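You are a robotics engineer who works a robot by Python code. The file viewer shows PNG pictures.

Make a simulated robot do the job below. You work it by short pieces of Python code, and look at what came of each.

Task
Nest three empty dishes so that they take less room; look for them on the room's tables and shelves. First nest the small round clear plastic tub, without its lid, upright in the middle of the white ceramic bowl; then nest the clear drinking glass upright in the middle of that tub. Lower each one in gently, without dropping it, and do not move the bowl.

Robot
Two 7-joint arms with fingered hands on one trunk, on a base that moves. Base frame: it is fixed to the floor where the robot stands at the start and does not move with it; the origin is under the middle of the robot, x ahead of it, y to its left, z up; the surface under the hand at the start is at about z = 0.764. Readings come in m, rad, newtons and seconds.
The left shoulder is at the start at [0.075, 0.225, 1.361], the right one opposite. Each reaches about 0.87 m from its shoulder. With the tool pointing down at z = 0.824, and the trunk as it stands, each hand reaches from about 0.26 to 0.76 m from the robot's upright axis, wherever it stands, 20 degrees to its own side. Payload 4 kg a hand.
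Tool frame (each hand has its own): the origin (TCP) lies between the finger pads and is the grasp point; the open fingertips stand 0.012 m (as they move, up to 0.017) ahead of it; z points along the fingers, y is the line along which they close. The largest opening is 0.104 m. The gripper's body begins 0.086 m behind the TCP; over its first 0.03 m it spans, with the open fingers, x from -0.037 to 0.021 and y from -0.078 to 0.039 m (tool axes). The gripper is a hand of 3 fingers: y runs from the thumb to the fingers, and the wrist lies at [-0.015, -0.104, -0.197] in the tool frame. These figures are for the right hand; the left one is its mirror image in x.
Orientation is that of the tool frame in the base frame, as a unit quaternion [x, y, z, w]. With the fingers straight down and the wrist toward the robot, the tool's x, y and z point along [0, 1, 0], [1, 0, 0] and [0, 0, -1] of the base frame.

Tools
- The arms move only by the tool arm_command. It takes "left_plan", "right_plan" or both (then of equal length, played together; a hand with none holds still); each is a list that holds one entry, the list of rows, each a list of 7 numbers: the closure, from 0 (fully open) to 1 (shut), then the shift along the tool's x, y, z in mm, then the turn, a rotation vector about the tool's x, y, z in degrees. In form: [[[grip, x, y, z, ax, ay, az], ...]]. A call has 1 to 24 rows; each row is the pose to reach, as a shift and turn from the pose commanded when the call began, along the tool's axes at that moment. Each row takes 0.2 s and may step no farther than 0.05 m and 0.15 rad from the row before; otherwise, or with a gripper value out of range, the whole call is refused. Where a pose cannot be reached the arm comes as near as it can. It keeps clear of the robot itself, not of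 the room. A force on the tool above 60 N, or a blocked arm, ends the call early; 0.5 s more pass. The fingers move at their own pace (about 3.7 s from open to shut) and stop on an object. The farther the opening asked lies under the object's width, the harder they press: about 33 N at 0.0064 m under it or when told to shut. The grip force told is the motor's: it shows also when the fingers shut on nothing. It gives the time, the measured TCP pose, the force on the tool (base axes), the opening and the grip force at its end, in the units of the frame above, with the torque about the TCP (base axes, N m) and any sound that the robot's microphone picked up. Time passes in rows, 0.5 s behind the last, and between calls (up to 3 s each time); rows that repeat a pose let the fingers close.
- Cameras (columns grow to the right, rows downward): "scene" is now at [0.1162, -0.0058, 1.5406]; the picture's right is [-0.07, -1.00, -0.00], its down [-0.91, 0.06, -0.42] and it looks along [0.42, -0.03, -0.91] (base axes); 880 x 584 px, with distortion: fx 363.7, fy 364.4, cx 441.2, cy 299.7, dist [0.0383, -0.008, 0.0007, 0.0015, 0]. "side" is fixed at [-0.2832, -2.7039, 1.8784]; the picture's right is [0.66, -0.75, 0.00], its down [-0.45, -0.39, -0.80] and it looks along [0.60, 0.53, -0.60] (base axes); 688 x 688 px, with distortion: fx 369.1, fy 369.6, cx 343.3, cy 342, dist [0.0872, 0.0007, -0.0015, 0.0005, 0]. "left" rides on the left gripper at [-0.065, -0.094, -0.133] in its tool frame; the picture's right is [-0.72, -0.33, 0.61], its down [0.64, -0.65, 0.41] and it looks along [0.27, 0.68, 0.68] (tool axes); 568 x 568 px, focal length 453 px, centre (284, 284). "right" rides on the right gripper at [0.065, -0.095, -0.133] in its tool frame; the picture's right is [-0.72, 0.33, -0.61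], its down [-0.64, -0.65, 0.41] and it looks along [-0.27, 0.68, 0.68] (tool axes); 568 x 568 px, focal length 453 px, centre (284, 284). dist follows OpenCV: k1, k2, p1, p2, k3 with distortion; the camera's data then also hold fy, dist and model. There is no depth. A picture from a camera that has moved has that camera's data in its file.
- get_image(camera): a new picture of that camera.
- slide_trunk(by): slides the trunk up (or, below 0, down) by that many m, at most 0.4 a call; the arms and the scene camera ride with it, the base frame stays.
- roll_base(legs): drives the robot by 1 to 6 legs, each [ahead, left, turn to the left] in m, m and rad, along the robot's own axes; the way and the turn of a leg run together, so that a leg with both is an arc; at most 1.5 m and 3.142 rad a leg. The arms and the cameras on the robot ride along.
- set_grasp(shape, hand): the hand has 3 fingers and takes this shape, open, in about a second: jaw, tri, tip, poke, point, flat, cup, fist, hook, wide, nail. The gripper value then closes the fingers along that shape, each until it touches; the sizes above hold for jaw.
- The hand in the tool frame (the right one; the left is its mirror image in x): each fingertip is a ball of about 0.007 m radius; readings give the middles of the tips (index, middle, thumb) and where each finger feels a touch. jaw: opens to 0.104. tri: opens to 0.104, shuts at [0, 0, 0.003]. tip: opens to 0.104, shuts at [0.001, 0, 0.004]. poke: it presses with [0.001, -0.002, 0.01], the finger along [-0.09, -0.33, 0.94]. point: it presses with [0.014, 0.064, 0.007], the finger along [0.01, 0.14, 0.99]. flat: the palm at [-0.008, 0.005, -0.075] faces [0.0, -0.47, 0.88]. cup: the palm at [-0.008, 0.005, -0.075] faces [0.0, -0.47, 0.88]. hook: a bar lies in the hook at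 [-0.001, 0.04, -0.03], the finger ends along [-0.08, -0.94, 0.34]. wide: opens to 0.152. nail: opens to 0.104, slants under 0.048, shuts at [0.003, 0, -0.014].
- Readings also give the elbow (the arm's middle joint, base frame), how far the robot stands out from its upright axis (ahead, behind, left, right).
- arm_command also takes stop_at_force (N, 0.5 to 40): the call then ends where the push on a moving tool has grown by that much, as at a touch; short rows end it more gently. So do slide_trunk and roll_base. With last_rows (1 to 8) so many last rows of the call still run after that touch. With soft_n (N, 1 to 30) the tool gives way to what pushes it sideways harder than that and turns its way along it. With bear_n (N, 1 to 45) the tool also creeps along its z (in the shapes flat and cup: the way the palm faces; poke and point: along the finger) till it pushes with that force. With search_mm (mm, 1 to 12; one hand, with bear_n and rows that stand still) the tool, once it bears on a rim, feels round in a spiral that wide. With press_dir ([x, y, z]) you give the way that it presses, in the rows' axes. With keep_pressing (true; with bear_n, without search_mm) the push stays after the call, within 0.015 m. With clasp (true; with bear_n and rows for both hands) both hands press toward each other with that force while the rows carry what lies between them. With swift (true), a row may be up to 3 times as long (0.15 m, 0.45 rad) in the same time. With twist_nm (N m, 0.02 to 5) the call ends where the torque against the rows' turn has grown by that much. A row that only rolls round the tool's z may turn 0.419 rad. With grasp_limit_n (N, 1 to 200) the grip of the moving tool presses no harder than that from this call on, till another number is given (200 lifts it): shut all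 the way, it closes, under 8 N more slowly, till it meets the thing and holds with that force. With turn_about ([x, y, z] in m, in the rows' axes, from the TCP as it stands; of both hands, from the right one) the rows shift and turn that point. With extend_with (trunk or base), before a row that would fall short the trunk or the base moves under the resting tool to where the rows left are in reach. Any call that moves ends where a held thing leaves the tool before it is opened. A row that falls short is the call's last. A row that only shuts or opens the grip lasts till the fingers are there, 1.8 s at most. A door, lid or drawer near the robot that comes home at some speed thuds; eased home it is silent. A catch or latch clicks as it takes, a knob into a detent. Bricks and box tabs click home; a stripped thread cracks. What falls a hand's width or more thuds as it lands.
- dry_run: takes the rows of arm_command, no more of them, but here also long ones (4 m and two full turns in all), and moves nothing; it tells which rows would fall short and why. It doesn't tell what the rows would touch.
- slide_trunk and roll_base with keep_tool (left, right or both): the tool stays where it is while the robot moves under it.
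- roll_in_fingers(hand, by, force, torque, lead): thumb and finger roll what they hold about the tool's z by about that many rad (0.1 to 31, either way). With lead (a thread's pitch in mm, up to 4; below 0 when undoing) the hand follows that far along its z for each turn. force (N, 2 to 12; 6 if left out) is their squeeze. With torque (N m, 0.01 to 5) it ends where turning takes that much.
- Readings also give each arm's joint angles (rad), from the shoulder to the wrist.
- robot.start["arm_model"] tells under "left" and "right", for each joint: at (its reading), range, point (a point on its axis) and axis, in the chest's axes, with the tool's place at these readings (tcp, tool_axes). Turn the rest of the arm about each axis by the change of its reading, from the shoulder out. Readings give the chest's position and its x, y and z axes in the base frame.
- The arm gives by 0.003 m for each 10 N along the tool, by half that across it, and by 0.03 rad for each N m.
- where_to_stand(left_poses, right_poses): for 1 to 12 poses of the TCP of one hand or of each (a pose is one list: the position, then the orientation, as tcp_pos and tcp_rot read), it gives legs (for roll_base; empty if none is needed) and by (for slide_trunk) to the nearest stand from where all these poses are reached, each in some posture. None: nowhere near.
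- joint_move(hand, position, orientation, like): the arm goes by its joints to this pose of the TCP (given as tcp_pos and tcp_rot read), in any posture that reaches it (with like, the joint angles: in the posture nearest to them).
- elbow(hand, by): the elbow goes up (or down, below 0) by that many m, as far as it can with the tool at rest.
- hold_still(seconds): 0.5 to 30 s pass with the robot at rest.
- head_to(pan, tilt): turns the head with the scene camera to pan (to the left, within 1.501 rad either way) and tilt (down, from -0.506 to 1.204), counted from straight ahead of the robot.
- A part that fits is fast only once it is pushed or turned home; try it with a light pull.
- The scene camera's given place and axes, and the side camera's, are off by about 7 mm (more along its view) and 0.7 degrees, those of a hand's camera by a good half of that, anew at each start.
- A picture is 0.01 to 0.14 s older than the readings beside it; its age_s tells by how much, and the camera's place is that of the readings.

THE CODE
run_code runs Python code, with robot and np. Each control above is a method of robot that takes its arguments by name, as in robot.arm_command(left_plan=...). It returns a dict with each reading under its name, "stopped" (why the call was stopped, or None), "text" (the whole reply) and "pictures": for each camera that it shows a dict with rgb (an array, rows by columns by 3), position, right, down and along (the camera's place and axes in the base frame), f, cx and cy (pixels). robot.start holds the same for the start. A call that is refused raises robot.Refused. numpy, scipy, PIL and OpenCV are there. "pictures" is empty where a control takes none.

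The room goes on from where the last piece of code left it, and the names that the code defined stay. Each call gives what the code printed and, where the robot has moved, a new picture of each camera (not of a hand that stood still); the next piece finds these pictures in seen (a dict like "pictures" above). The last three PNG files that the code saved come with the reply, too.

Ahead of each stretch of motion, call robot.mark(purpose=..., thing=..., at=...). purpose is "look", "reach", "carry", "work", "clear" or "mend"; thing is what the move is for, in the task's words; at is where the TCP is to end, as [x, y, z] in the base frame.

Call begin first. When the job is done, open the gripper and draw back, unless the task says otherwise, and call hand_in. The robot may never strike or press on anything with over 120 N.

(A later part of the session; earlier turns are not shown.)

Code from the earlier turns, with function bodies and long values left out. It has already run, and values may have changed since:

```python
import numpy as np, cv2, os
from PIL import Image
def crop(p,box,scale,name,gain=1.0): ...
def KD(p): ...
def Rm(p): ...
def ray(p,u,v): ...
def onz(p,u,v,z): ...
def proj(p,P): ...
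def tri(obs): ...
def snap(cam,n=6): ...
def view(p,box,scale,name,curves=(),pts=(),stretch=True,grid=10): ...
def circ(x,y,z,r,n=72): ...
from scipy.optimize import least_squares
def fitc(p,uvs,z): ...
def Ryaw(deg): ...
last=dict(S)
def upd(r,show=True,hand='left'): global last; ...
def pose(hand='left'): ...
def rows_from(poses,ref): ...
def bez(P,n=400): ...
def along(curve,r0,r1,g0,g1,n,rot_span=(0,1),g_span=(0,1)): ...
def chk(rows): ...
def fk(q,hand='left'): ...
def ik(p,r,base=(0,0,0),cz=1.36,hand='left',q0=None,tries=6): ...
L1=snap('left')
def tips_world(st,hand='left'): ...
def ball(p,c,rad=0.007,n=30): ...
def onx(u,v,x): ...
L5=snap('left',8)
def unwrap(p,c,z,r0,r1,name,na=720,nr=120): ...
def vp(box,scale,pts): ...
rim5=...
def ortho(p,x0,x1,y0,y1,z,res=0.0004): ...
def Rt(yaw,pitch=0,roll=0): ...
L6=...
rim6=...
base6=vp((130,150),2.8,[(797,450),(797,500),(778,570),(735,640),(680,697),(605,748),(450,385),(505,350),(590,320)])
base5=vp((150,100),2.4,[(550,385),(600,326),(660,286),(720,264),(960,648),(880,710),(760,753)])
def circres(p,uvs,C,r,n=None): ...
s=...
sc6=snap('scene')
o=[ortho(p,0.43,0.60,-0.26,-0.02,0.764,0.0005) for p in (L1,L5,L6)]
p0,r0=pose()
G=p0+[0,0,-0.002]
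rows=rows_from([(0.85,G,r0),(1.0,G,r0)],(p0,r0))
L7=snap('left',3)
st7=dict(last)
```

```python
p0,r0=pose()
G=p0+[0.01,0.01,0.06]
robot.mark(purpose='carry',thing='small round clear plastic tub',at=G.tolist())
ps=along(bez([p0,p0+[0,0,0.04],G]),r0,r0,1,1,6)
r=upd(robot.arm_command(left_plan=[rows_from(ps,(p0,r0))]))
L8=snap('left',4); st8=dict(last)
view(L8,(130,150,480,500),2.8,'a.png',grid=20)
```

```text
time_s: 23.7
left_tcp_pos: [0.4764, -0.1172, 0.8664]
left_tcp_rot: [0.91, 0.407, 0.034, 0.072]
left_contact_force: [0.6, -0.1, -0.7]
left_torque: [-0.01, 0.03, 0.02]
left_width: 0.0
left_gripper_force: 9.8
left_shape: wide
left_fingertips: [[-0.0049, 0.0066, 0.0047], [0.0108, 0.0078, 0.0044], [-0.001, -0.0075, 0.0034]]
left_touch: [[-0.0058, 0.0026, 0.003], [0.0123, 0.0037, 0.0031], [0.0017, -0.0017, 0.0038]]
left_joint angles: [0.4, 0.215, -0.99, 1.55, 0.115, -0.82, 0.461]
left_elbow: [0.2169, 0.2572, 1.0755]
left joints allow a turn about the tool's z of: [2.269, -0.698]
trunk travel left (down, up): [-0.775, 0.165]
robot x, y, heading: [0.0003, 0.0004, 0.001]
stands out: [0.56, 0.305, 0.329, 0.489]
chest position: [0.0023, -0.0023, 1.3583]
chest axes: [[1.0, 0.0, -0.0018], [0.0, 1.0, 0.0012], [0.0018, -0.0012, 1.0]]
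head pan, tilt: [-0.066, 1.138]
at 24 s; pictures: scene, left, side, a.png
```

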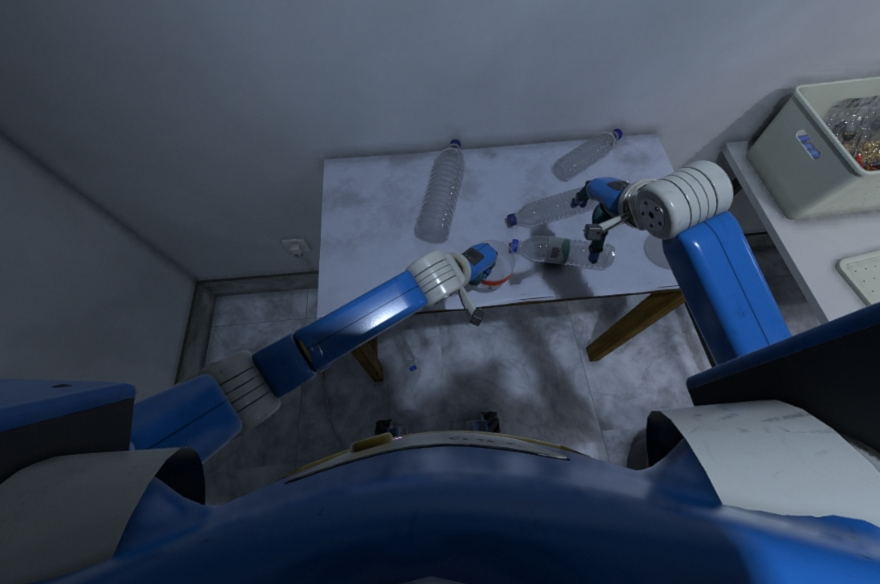

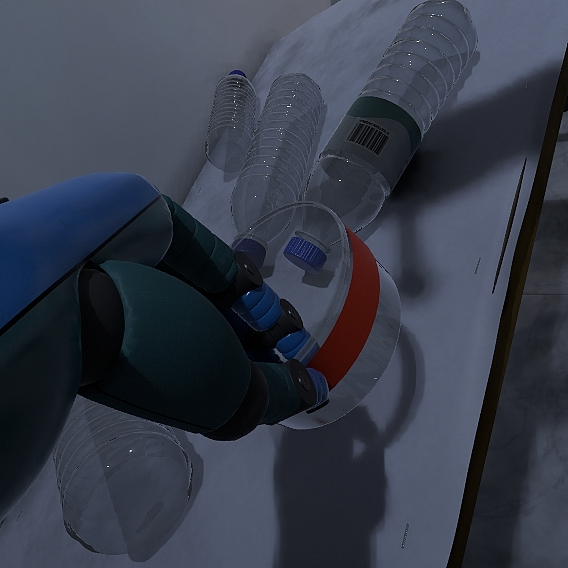

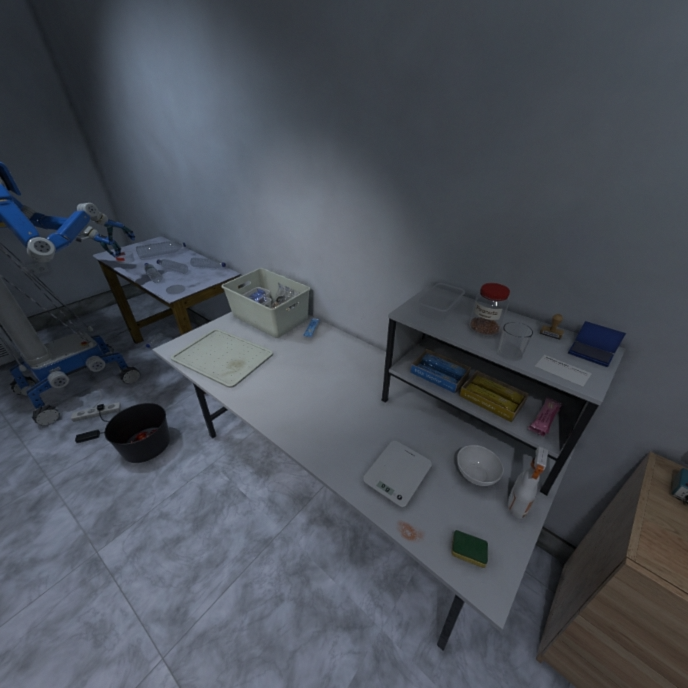

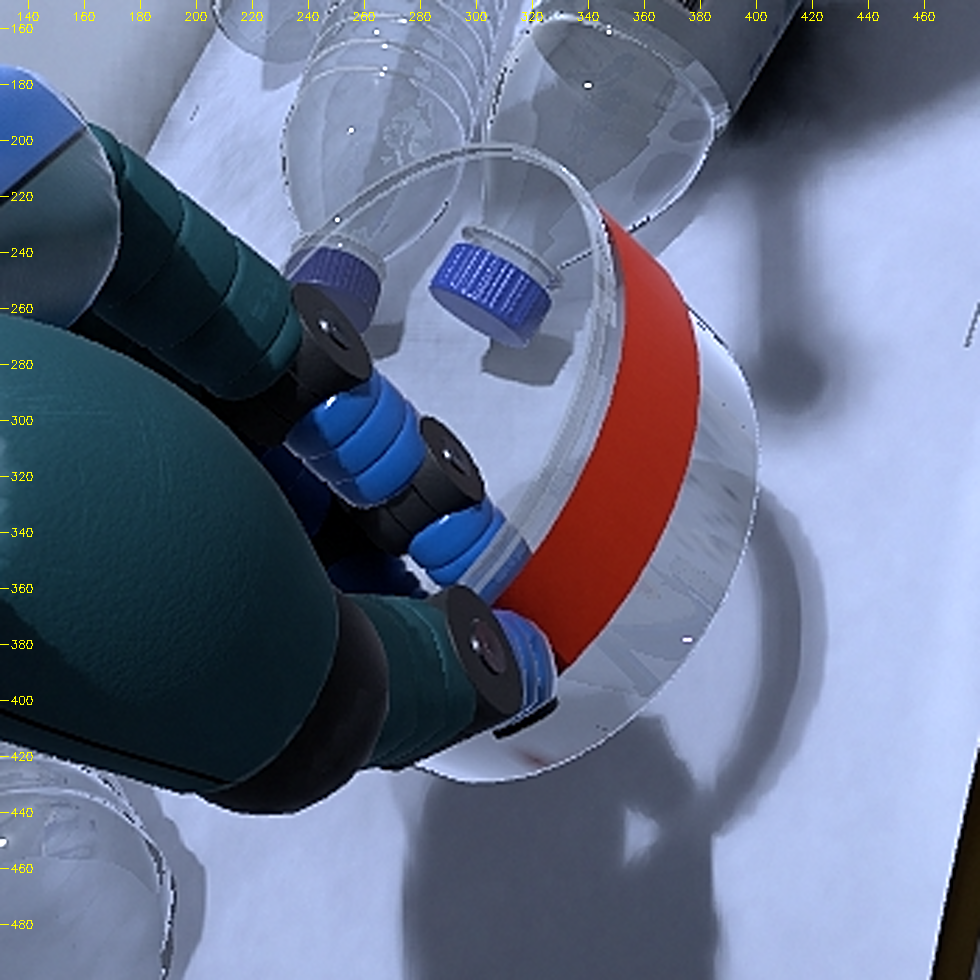

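```python
robot.mark(purpose='look',thing='the way to the white ceramic bowl',at=list(map(float,pose()[0])))
r=upd(robot.head_to(pan=-1.5,tilt=0.75))
sc9=snap('scene',3); L9=snap('left',4)
grid=[np.c_[np.full(60,x),np.linspace(-3.2,0.2,60),np.zeros(60)] for x in (-0.25,-0.6,-0.95)]
def infront(p,P): 
    c=(Rm(p)@(P-p['position']).T).T; return P[(c[:,2]>0)&(np.hypot(c[:,0],c[:,1])<1.5*c[:,2])]
view(sc9,(0,0,880,584),1.4,'a.png',curves=[infront(sc9,g) for g in grid],grid=50)
view(L9,(130,150,480,500),2.8,'b.png',grid=20)
```

```text
time_s: 25.7
left_tcp_pos: [0.4765, -0.1172, 0.8664]
left_tcp_rot: [0.91, 0.407, 0.035, 0.073]
left_contact_force: [0.6, 0.1, 0.3]
left_torque: [-0.01, 0.0, 0.02]
left_width: 0.0
left_gripper_force: 9.6
left_shape: wide
left_fingertips: [[-0.0059, 0.0065, 0.0036], [0.0108, 0.0078, 0.0044], [-0.0004, -0.0071, 0.0031]]
left_touch: [[-0.0072, 0.0029, 0.004], [0.013, 0.004, 0.0034], [0.0015, -0.0022, 0.004]]
left_joint angles: [0.4, 0.215, -0.99, 1.548, 0.115, -0.82, 0.461]
left_elbow: [0.2169, 0.2572, 1.0755]
trunk travel left (down, up): [-0.775, 0.165]
robot x, y, heading: [0.0003, 0.0004, 0.001]
stands out: [0.56, 0.305, 0.329, 0.489]
chest position: [0.0024, -0.0024, 1.3583]
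chest axes: [[1.0, 0.0, -0.0018], [0.0, 1.0, 0.0013], [0.0018, -0.0013, 1.0]]
head pan, tilt: [-1.499, 0.752]
at 26 s; pictures: scene, side, a.png, b.png
```

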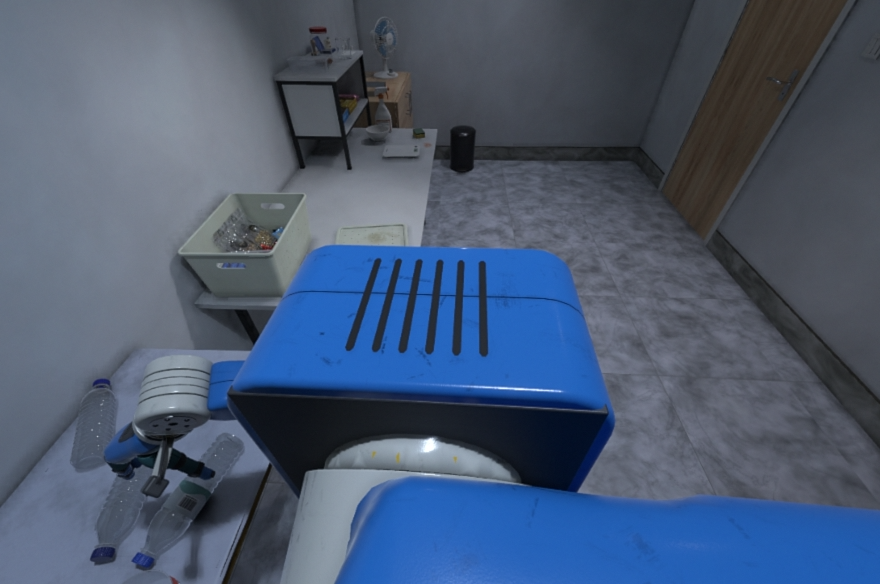

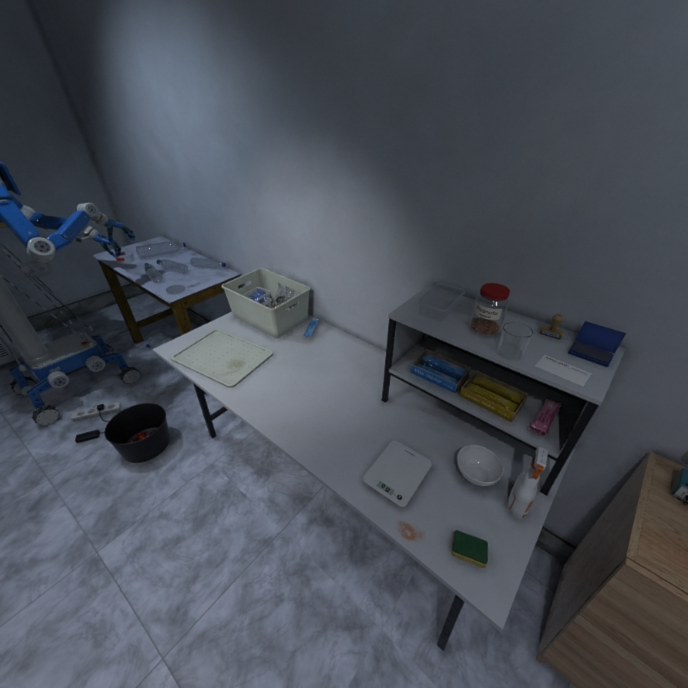

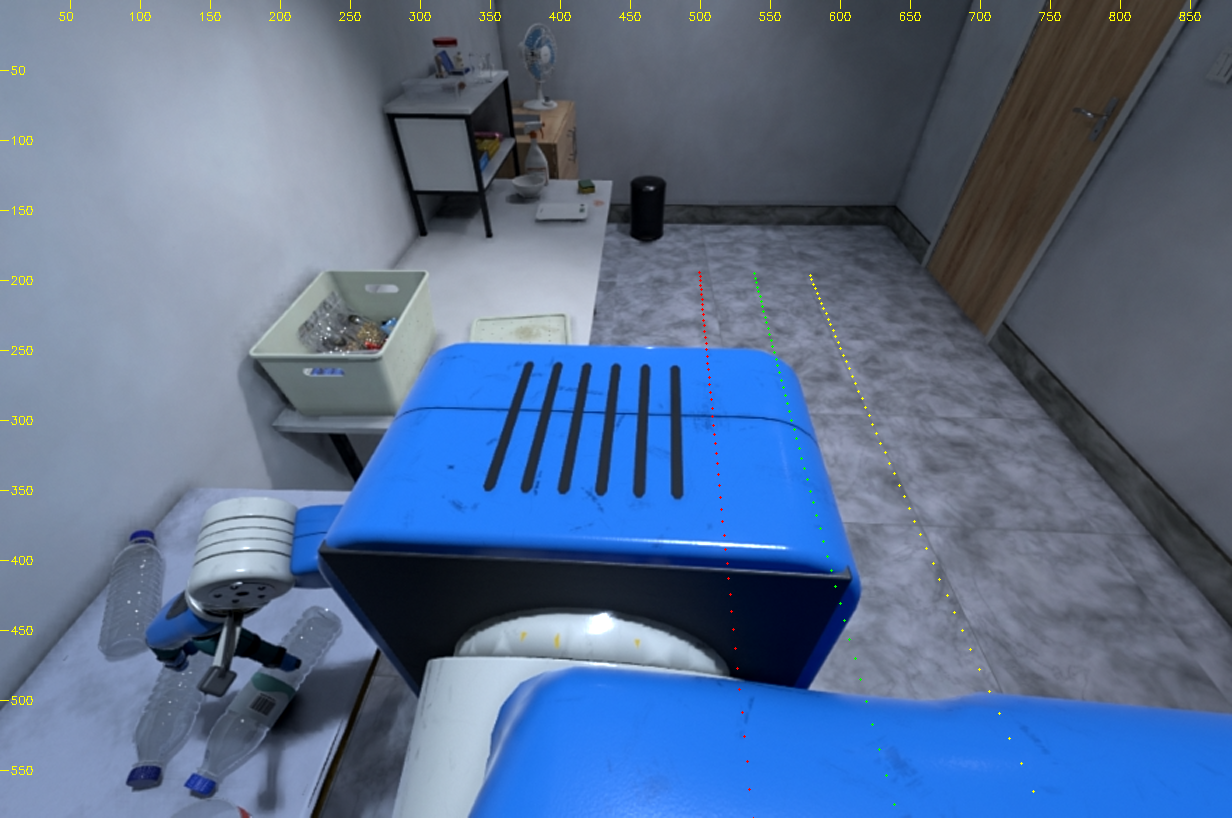

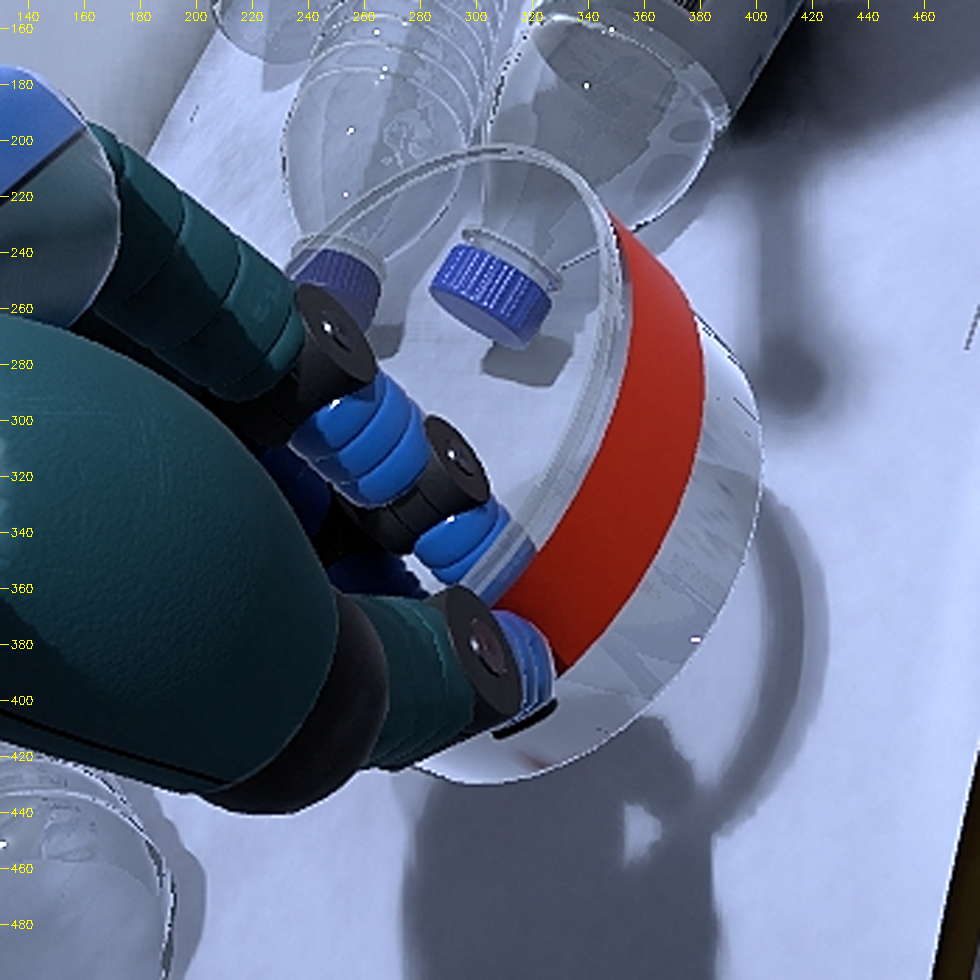

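```python
sc9=snap('scene',6)
view(sc9,(270,10,450,180),5.5,'a.png',grid=10)
sd9=snap('side',6)
view(sd9,(0,340,190,480),5.5,'b.png',grid=10)
view(sd9,(440,380,610,550),5.5,'c.png',grid=10)
```

```text
at 26 s; pictures: a.png, b.png, c.png
```

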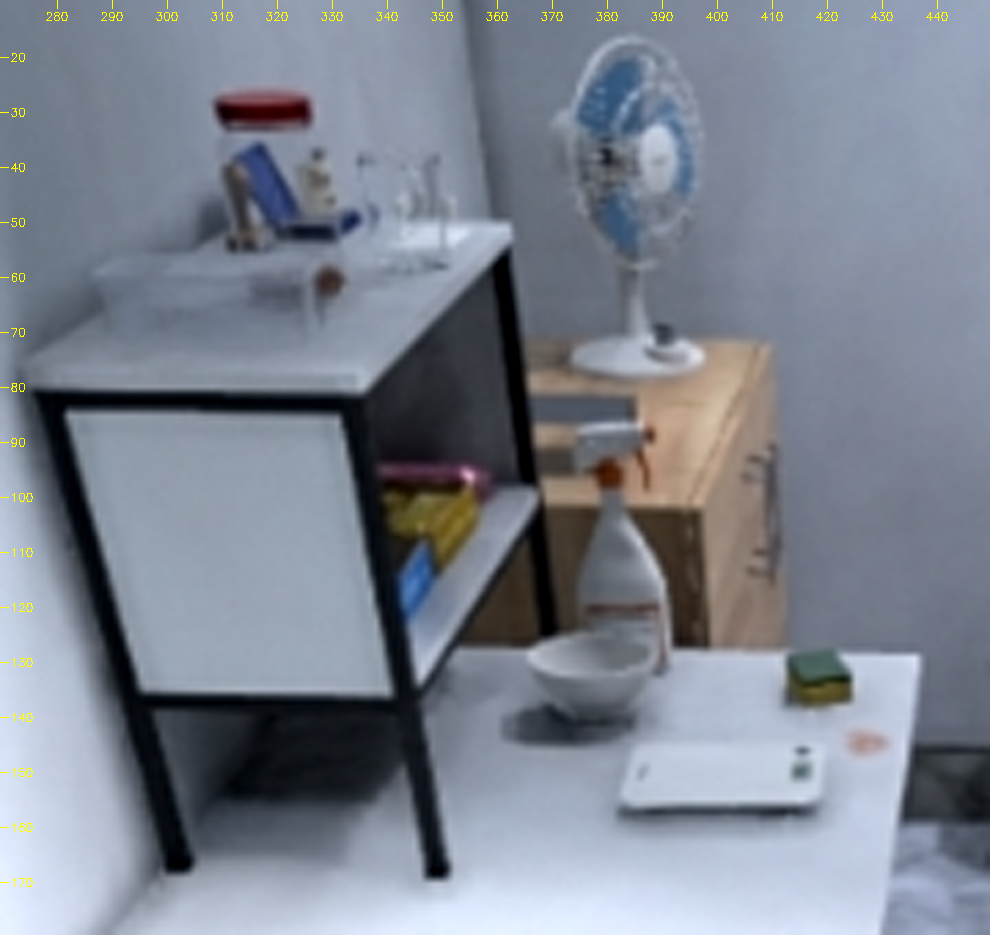

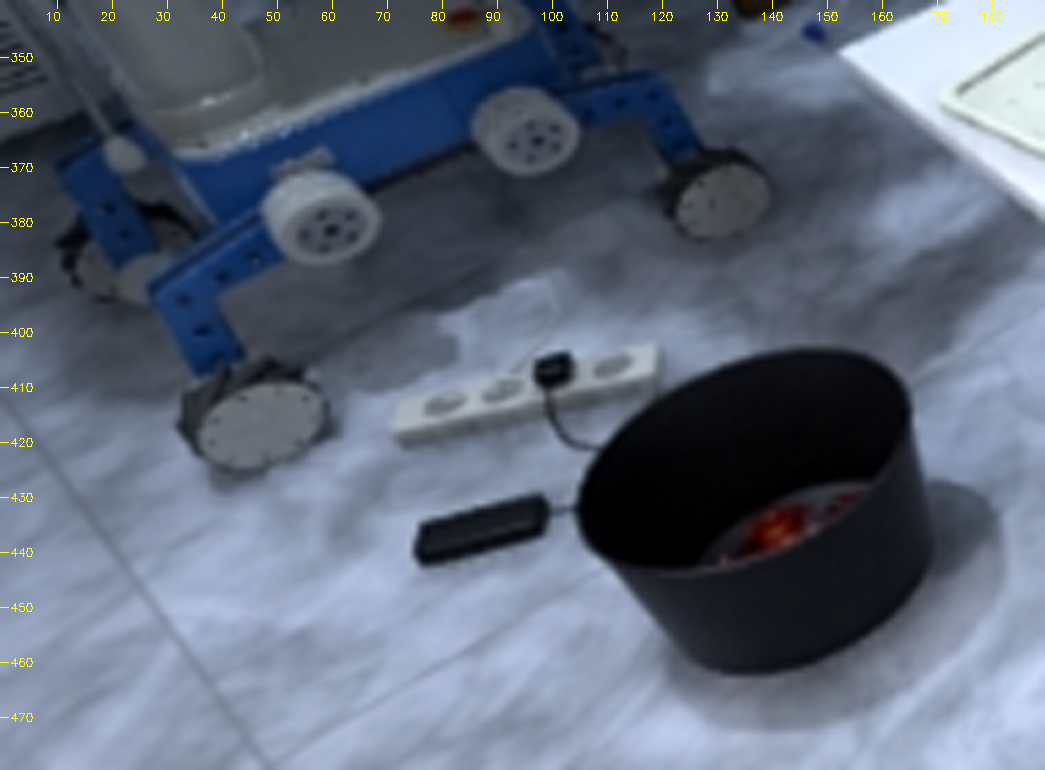

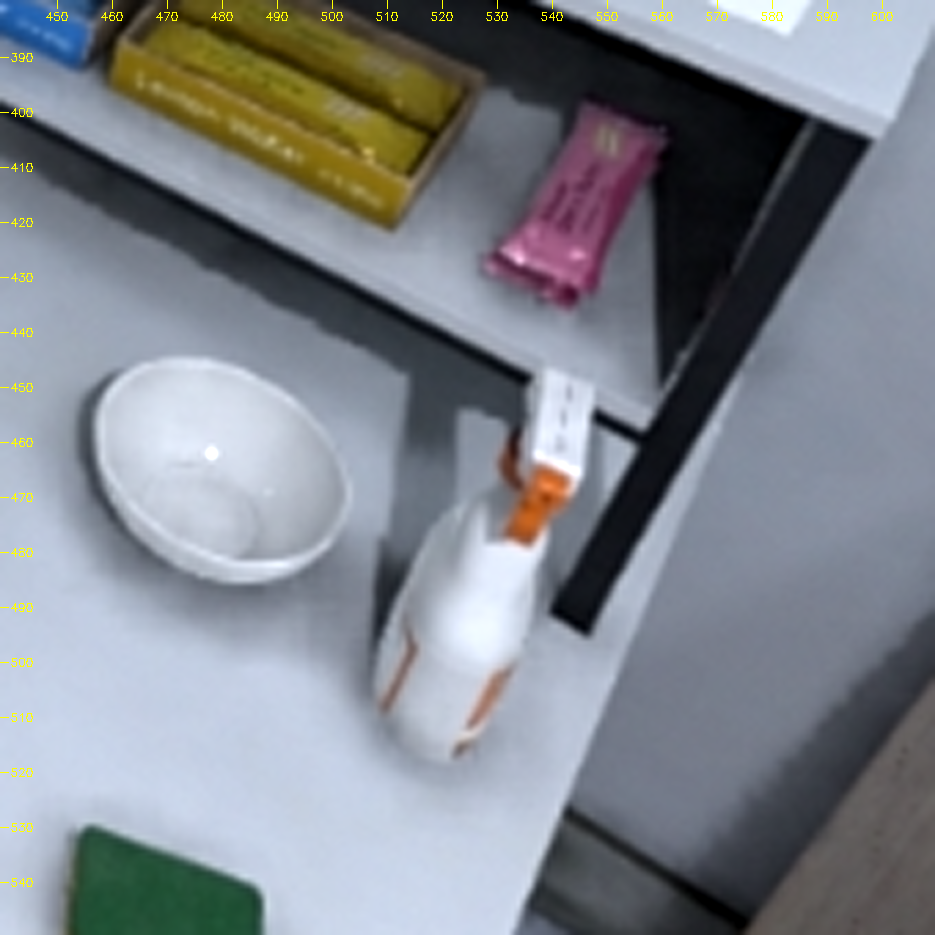

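```python
for n,a,b in [('table corner',(437,128.5),(503,627)),('shelf top R',(362.5,50.5),(600.5,401.5)),('shelf top L',(335,77),(389,315)),('leg L',(349,168.5),(384.5,401)),
  ('mid shelf R',(367,98.5),(558,456)),('nozzle',(388,88.5),(539,467)),('stain',(427,144.5),(408,531)),('bowl rim',(377.5,129),(480,463.5)),('glass rim',(342,39),(517.5,329.5)),('jar top',(317.5,27.5),(495,290.5)),('cab corner',(397,102),(627,561))]:
    print(n,*tri([(sc9,*a),(sd9,*b)]))
print('strip',[onz(sd9,*uv,0.03) for uv in [(71,413),(72,418),(118,402),(119,407)]])
print('wheel hubs',[onz(sd9,*uv,0.05) for uv in [(47,417),(131,376)]])
print('brick',[onz(sd9,*uv,0.025) for uv in [(75,435),(76,440)]])
for z in (0.2,0.25): print('bin',fitc(sd9,[(105,432),(115,415),(132,405),(150,403),(165,413),(157,428),(140,440),(120,443.5)],z))
print('bin base',onz(sd9,135,462,0),onz(sd9,169,438,0),onz(sd9,121,455,0))
```

```text
table corner [ 0.274  -2.7666  0.6875] [array([0.7, 0.4]), array([ 1.1, -2.1])]
shelf top R [ 0.7299 -2.7359  1.1328] [array([0.2, 0.3]), array([ 0.4, -0.8])]
shelf top L [ 0.7068 -2.058   1.1383] [array([0.3, 0.4]), array([ 0.2, -0.5])]
leg L [ 0.7186 -2.0683  0.6887] [array([0.9, 0.7]), array([ 0.7, -1.2])]
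mid shelf R [ 0.7315 -2.7125  0.8767] [array([0.6, 0.6]), array([ 0.7, -1.4])]
nozzle [ 0.5825 -2.6852  0.946 ] [array([0.2, 0.3]), array([ 0.3, -0.7])]
stain [ 0.3113 -2.4583  0.6903] [array([1.1, 0.6]), array([ 1.4, -2.2])]
bowl rim [ 0.6414 -2.5293  0.7523] [array([0.5, 0.4]), array([ 0.5, -1. ])]
glass rim [ 0.7712 -2.478   1.2268] [array([-0.1, -0.2]), array([-0.1,  0.3])]
jar top [ 0.8522 -2.359   1.2868] [array([0.1, 0.3]), array([ 0.1, -0.4])]
cab corner [ 0.5767 -2.9363  0.8027] [array([0.3, 0.2]), array([ 0.4, -0.9])]
strip [array([-0.1537, -0.2495,  0.03  ]), array([-0.1653, -0.3006,  0.03  ]), array([ 0.0739, -0.3689,  0.03  ]), array([ 0.0584, -0.4204,  0.03  ])]
wheel hubs [array([-0.2576, -0.2049,  0.05  ]), array([ 0.2393, -0.1976,  0.05  ])]
brick [array([-0.2036, -0.4566,  0.025 ]), array([-0.2138, -0.5022,  0.025 ])]
bin (array([ 0.037 , -0.8192,  0.1508]), 0.00285)
bin (array([ 0.0274, -0.8753,  0.1463]), 0.00276)
bin base [-0.0627 -0.8957  0.    ] [ 0.1456 -0.8787 -0.    ] [-0.0922 -0.786  -0.    ]
at 26 s; pictures: none, as the robot has not moved
```

```python
robot.mark(purpose='carry',thing='small round clear plastic tub',at=[0.60,-2.496,0.757])
p0,r0=pose()
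G=np.array([0.46,0.12,0.92])
ps=along(bez([p0,p0+[0,0.05,0.05],G]),r0,r0,1,1,9)
rows=rows_from(ps,(p0,r0)); chk(rows)
d=robot.dry_run(left_plan=[rows])['text']; print(d)
if 'every row' in d:
    r=upd(robot.arm_command(left_plan=[rows]))
    if r['stopped'] is None:
        r=upd(robot.roll_base(legs=[[-0.62,0.04,0],[0.04,-1.15,0],[0.40,-1.42,0]]))
        print(r['stopped'])
```

```text
rows 9 max step mm 36.4 deg 0.0
every row is in reach
left fingertips at the last pose, as now bent (base frame): [[0.463, 0.112, 0.918], [0.475, 0.124, 0.918], [0.456, 0.126, 0.917]]
time_s: 27.9
left_tcp_pos: [0.4629, 0.1211, 0.9201]
left_tcp_rot: [0.91, 0.407, 0.035, 0.073]
left_contact_force: [-0.6, -0.6, -0.4]
left_torque: [0.03, -0.01, -0.01]
left_width: 0.0
left_gripper_force: 9.9
left_shape: wide
left_fingertips: [[-0.0059, 0.0065, 0.0036], [0.0108, 0.0078, 0.0044], [-0.0004, -0.0071, 0.0031]]
left_touch: [[-0.007, 0.0025, 0.0043], [0.0144, 0.0026, 0.0028], [0.0013, -0.0019, 0.0041]]
left_joint angles: [0.257, 0.92, -0.84, 2.014, 0.545, -0.658, 0.325]
left_elbow: [0.1636, 0.4616, 1.1631]
left joints allow a turn about the tool's z of: [0.524, -2.094]
trunk travel left (down, up): [-0.775, 0.165]
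robot x, y, heading: [0.0003, 0.0004, 0.001]
stands out: [0.56, 0.305, 0.54, 0.488]
chest position: [0.0025, 0.0014, 1.3599]
chest axes: [[1.0, 0.0, -0.0016], [0.0, 1.0, -0.0001], [0.0016, 0.0001, 1.0]]
head pan, tilt: [-1.499, 0.752]
time_s: 43.8
left_tcp_pos: [0.302, -2.3785, 0.9222]
left_tcp_rot: [0.905, 0.417, 0.035, 0.072]
left_contact_force: [0.1, 0.1, -0.5]
left_torque: [0.0, 0.02, -0.01]
left_width: 0.0
left_gripper_force: 10.2
left_shape: wide
left_fingertips: [[-0.0059, 0.0065, 0.0036], [0.0108, 0.0078, 0.0044], [-0.0015, -0.0073, 0.0026]]
left_touch: [[-0.0068, 0.0022, 0.0036], [0.0115, 0.0031, 0.0039], [0.0001, -0.0018, 0.0041]]
left_joint angles: [0.257, 0.922, -0.84, 2.014, 0.545, -0.658, 0.325]
left_elbow: [-0.0031, -2.0447, 1.1624]
trunk travel left (down, up): [-0.775, 0.165]
robot x, y, heading: [-0.1576, -2.5097, 0.025]
stands out: [0.56, 0.327, 0.54, 0.487]
chest position: [-0.1547, -2.5115, 1.3594]
chest axes: [[0.9997, 0.0231, -0.0016], [-0.0231, 0.9997, -0.0004], [0.0016, 0.0005, 1.0]]
head pan, tilt: [-1.499, 0.752]
None
at 44 s; pictures: scene, right, left, side
```

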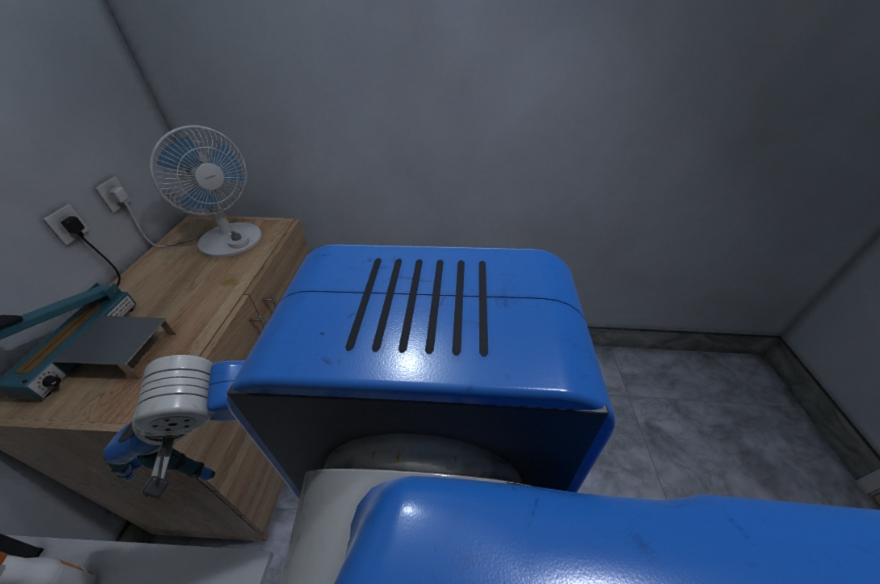

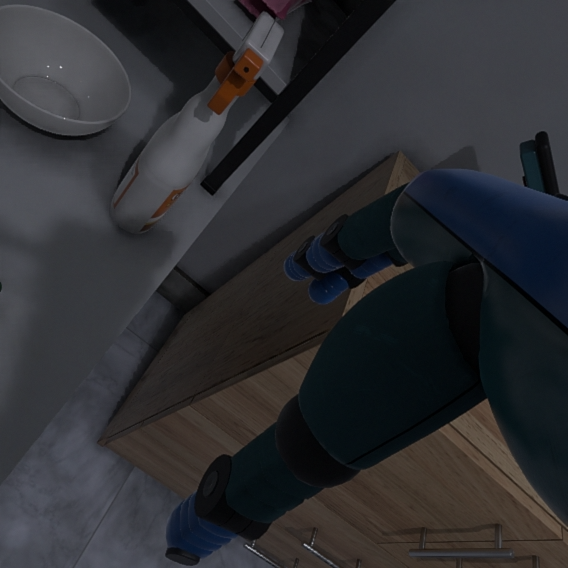

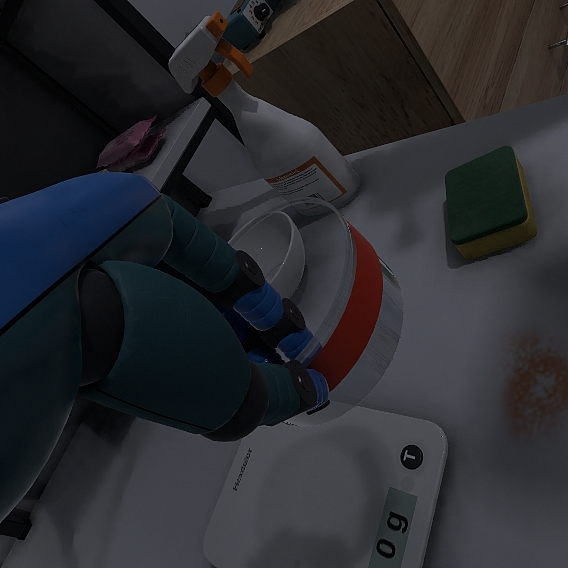

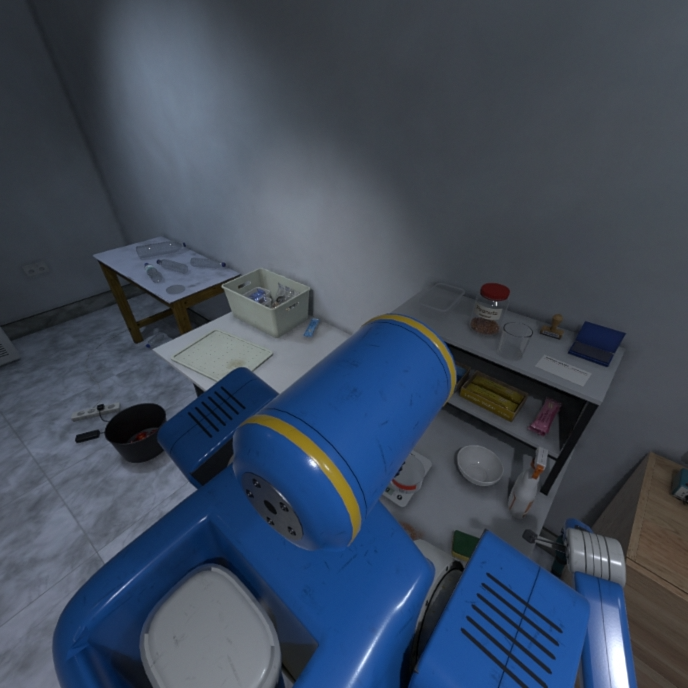

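```python
robot.mark(purpose='look',thing='white ceramic bowl',at=list(map(float,pose()[0])))
r=upd(robot.head_to(pan=0.02,tilt=0.85),show=False)
st10=dict(last)
sc10=snap('scene'); L10=snap('left'); R10=snap('right'); sd10=snap('side',3)
print(last['robot x, y, heading'],last['chest position'],last['left_tcp_pos'])
B=(0.635,-2.529,0.757,0.0765); GL=(0.771,-2.478,1.227,0.0423)
view(sc10,(240,60,640,460),2.5,'a.png',curves=[circ(*B),circ(*GL)],grid=20)
view(R10,(0,0,300,260),3.3,'b.png',curves=[circ(*B)],grid=20)
```

```text
[-0.1576, -2.5097, 0.025] [-0.1552, -2.5125, 1.3597] [0.3014, -2.3796, 0.9214]
at 46 s; pictures: scene, side, a.png, b.png
```

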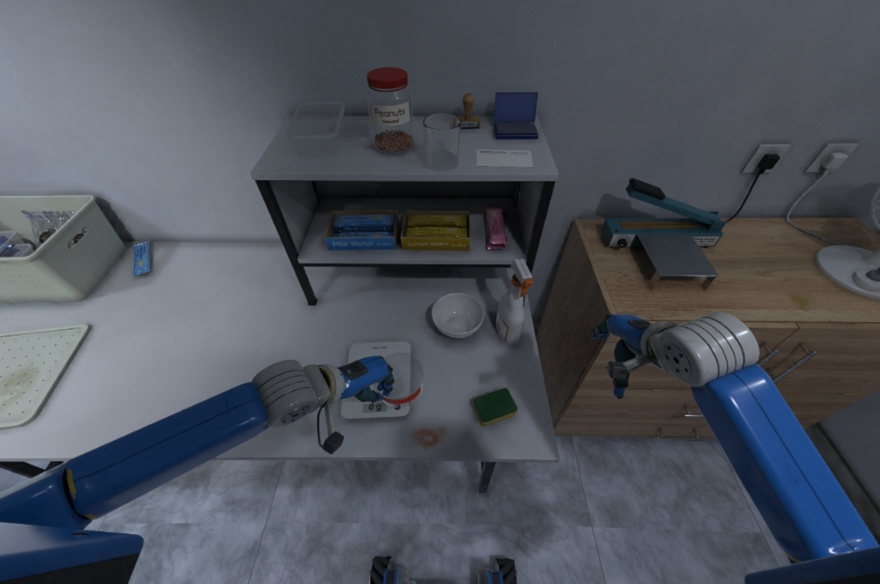

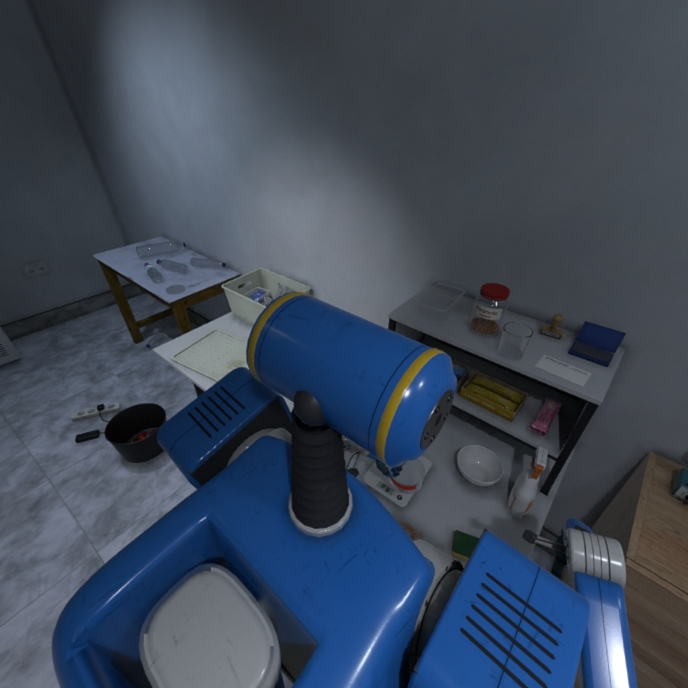

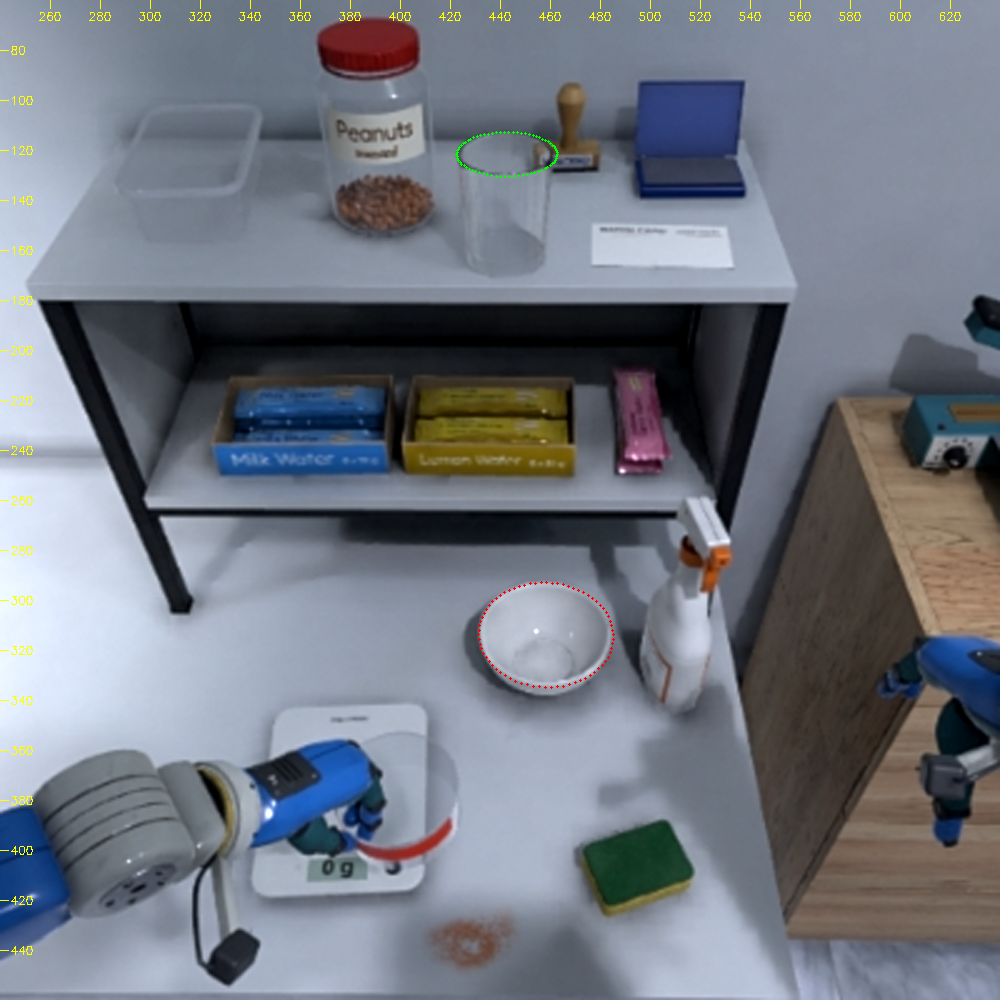

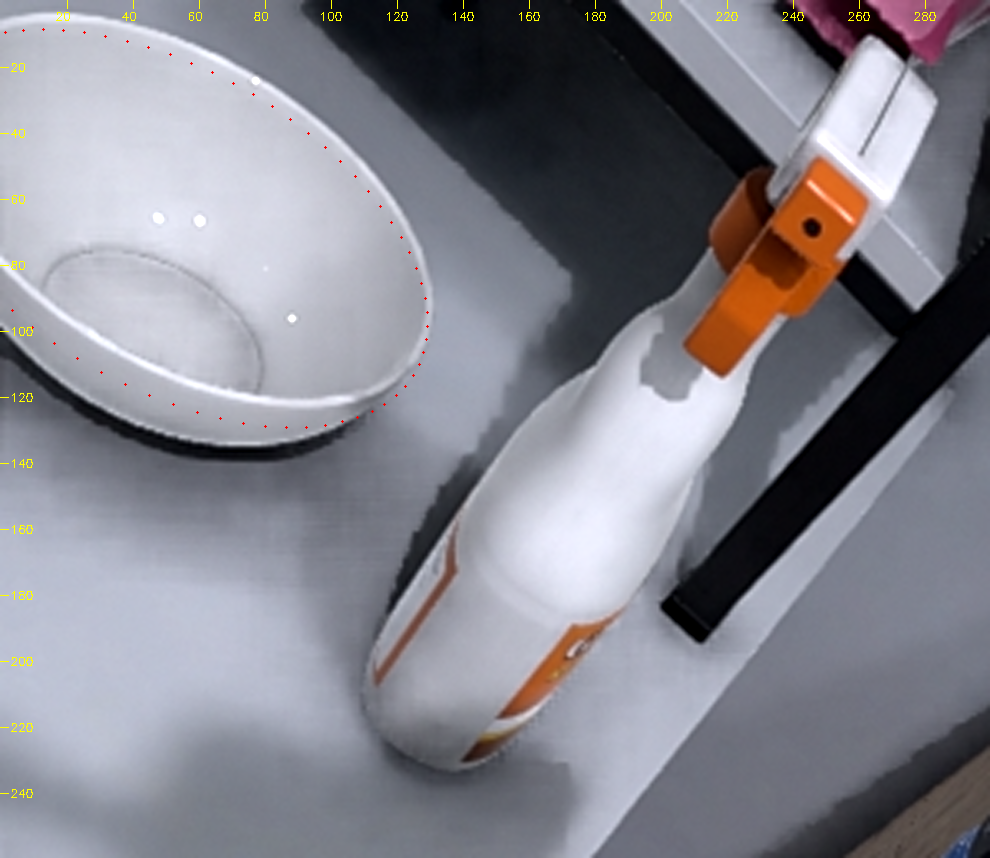

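```python
print('leg',onz(sc10,483,492,0),'wheel fronts',onz(sc10,380,557,0.06),onz(sc10,505,557,0.06))
print('table edge',onz(sc10,300,457,0.695),onz(sc10,558,459,0.695))
print('shelf top edge',onz(sc10,251,174,1.135),onz(sc10,558,175,1.135),'mid',onz(sc10,298,259,0.877),onz(sc10,510,260,0.877))
for base in [(0.02,-2.55,0),(0.02,-2.58,0)]:
    for n,p,rr in [('bowl',[0.605,-2.5,0.75],Rt(-42,9)),('glass in',[0.64,-2.533,0.785],Rt(-55,0)),('glass',[0.775,-2.483,1.205],Rt(-25)),('glass',[0.775,-2.483,1.205],Rt(-25,15))]:
        print(base,n,*ik(p,rr,base,1.36,tries=2))
view(L10,(130,150,480,500),2.8,'a.png',curves=[circ(*B)],grid=20)
```

```text
leg [ 0.3628 -2.6537  0.    ] wheel fronts [ 0.1391 -2.2949  0.06  ] [ 0.1567 -2.7137  0.06  ]
table edge [ 0.2479 -2.1743  0.695 ] [ 0.2674 -2.7613  0.695 ]
shelf top edge [ 0.7005 -2.0602  1.135 ] [ 0.7249 -2.7344  1.135 ] mid [ 0.7096 -2.0829  0.877 ] [ 0.7294 -2.6673  0.877 ]
(0.02, -2.55, 0) bowl [ 0.52  0.28 -0.85  0.85  1.1  -0.32 -0.55] 0.0 [ 0.27 -2.27  1.1 ] [ 0.52 -2.4   0.93]
(0.02, -2.55, 0) glass in [ 0.8   0.16 -0.94  0.54  1.41 -0.56 -0.87] 0.0 [ 0.34 -2.33  1.15] [ 0.59 -2.44  0.98]
(0.02, -2.55, 0) glass [ 1.26  0.47 -0.64  1.02  0.94 -1.26  0.16] 0.0 [ 0.42 -2.27  1.31] [ 0.69 -2.43  1.4 ]
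(0.02, -2.55, 0) glass [ 0.99  0.38 -0.34  1.31  0.63 -1.18  0.12] 0.0 [ 0.39 -2.27  1.23] [ 0.64 -2.41  1.37]
(0.02, -2.58, 0) bowl [ 0.53  0.36 -0.92  0.88  1.26 -0.29 -0.62] 0.0 [ 0.28 -2.28  1.11] [ 0.52 -2.4   0.93]
(0.02, -2.58, 0) glass in [ 0.76  0.22 -0.88  0.61  1.38 -0.59 -0.89] 0.0 [ 0.33 -2.34  1.14] [ 0.59 -2.44  0.98]
(0.02, -2.58, 0) glass [ 1.24  0.53 -0.64  1.05  0.98 -1.26  0.13] 0.0 [ 0.41 -2.28  1.31] [ 0.69 -2.43  1.4 ]
(0.02, -2.58, 0) glass [ 1.01  0.54 -0.47  1.33  0.78 -1.11  0.18] 0.0 [ 0.39 -2.25  1.25] [ 0.64 -2.41  1.37]
at 46 s; pictures: a.png
```

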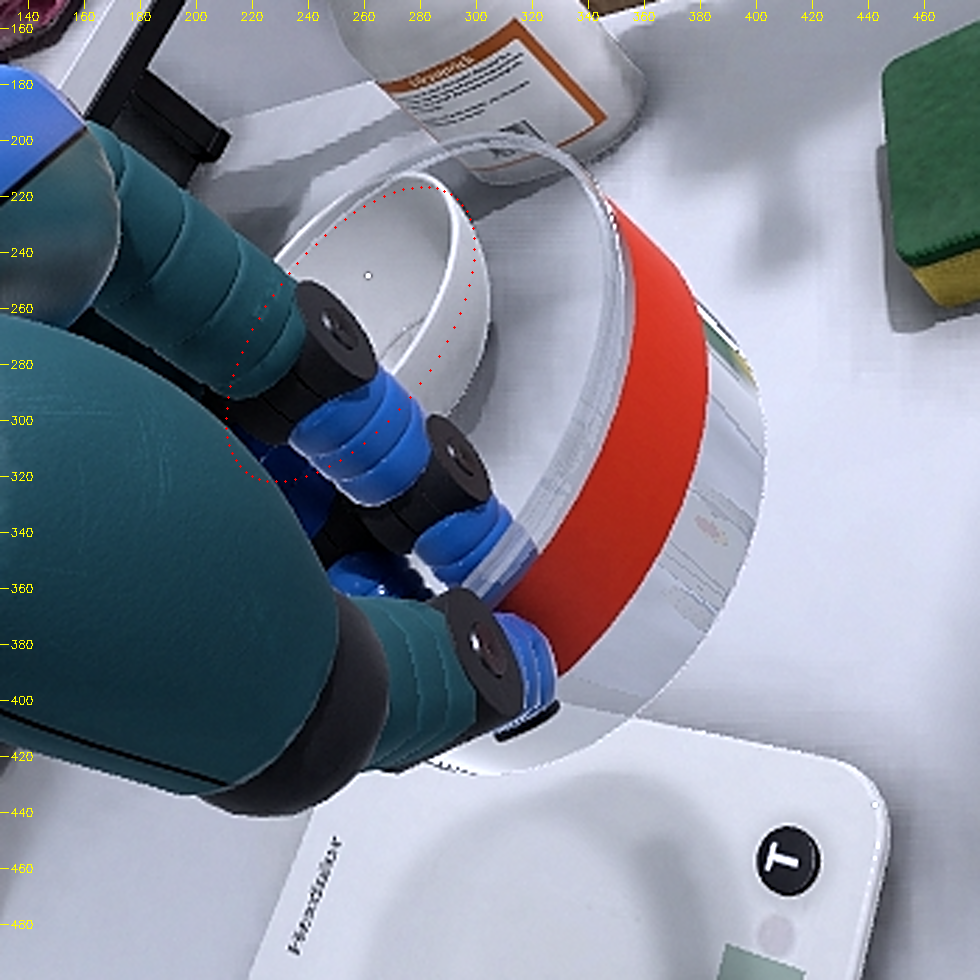

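```python
robot.mark(purpose='carry',thing='small round clear plastic tub',at=[0.605,-2.50,0.757])
r=upd(robot.roll_base(legs=[[0.185,-0.07,0]])); print(r['stopped'])
st11=dict(last)
sc11=snap('scene'); L11=snap('left'); R11=snap('right'); sd11=snap('side',3)
view(sc11,(240,60,640,460),2.5,'a.png',curves=[circ(*B),circ(*GL)],grid=20)
view(L11,(130,150,480,500),2.8,'b.png',curves=[circ(*B)],grid=20)
```

```text
time_s: 48.1
left_tcp_pos: [0.4873, -2.4447, 0.9221]
left_tcp_rot: [0.905, 0.418, 0.035, 0.073]
left_contact_force: [-1.1, 0.0, -0.3]
left_torque: [0.02, 0.02, -0.03]
left_width: 0.0
left_gripper_force: 9.5
left_shape: wide
left_fingertips: [[-0.0059, 0.0065, 0.0036], [0.0108, 0.0078, 0.0044], [-0.0015, -0.0073, 0.0026]]
left_touch: [[-0.0064, 0.0037, 0.0031], [0.0122, 0.0032, 0.0025], [0.0003, -0.0021, 0.004]]
left_joint angles: [0.257, 0.92, -0.84, 2.014, 0.545, -0.66, 0.325]
left_elbow: [0.1819, -2.1117, 1.1636]
trunk travel left (down, up): [-0.775, 0.165]
robot x, y, heading: [0.0268, -2.5782, 0.028]
stands out: [0.56, 0.348, 0.539, 0.488]
chest position: [0.0316, -2.5783, 1.3591]
chest axes: [[0.9997, 0.0247, -0.0014], [-0.0247, 0.9997, 0.0005], [0.0014, -0.0005, 1.0]]
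head pan, tilt: [0.017, 0.852]
None
at 48 s; pictures: scene, right, left, side, a.png, b.png
```

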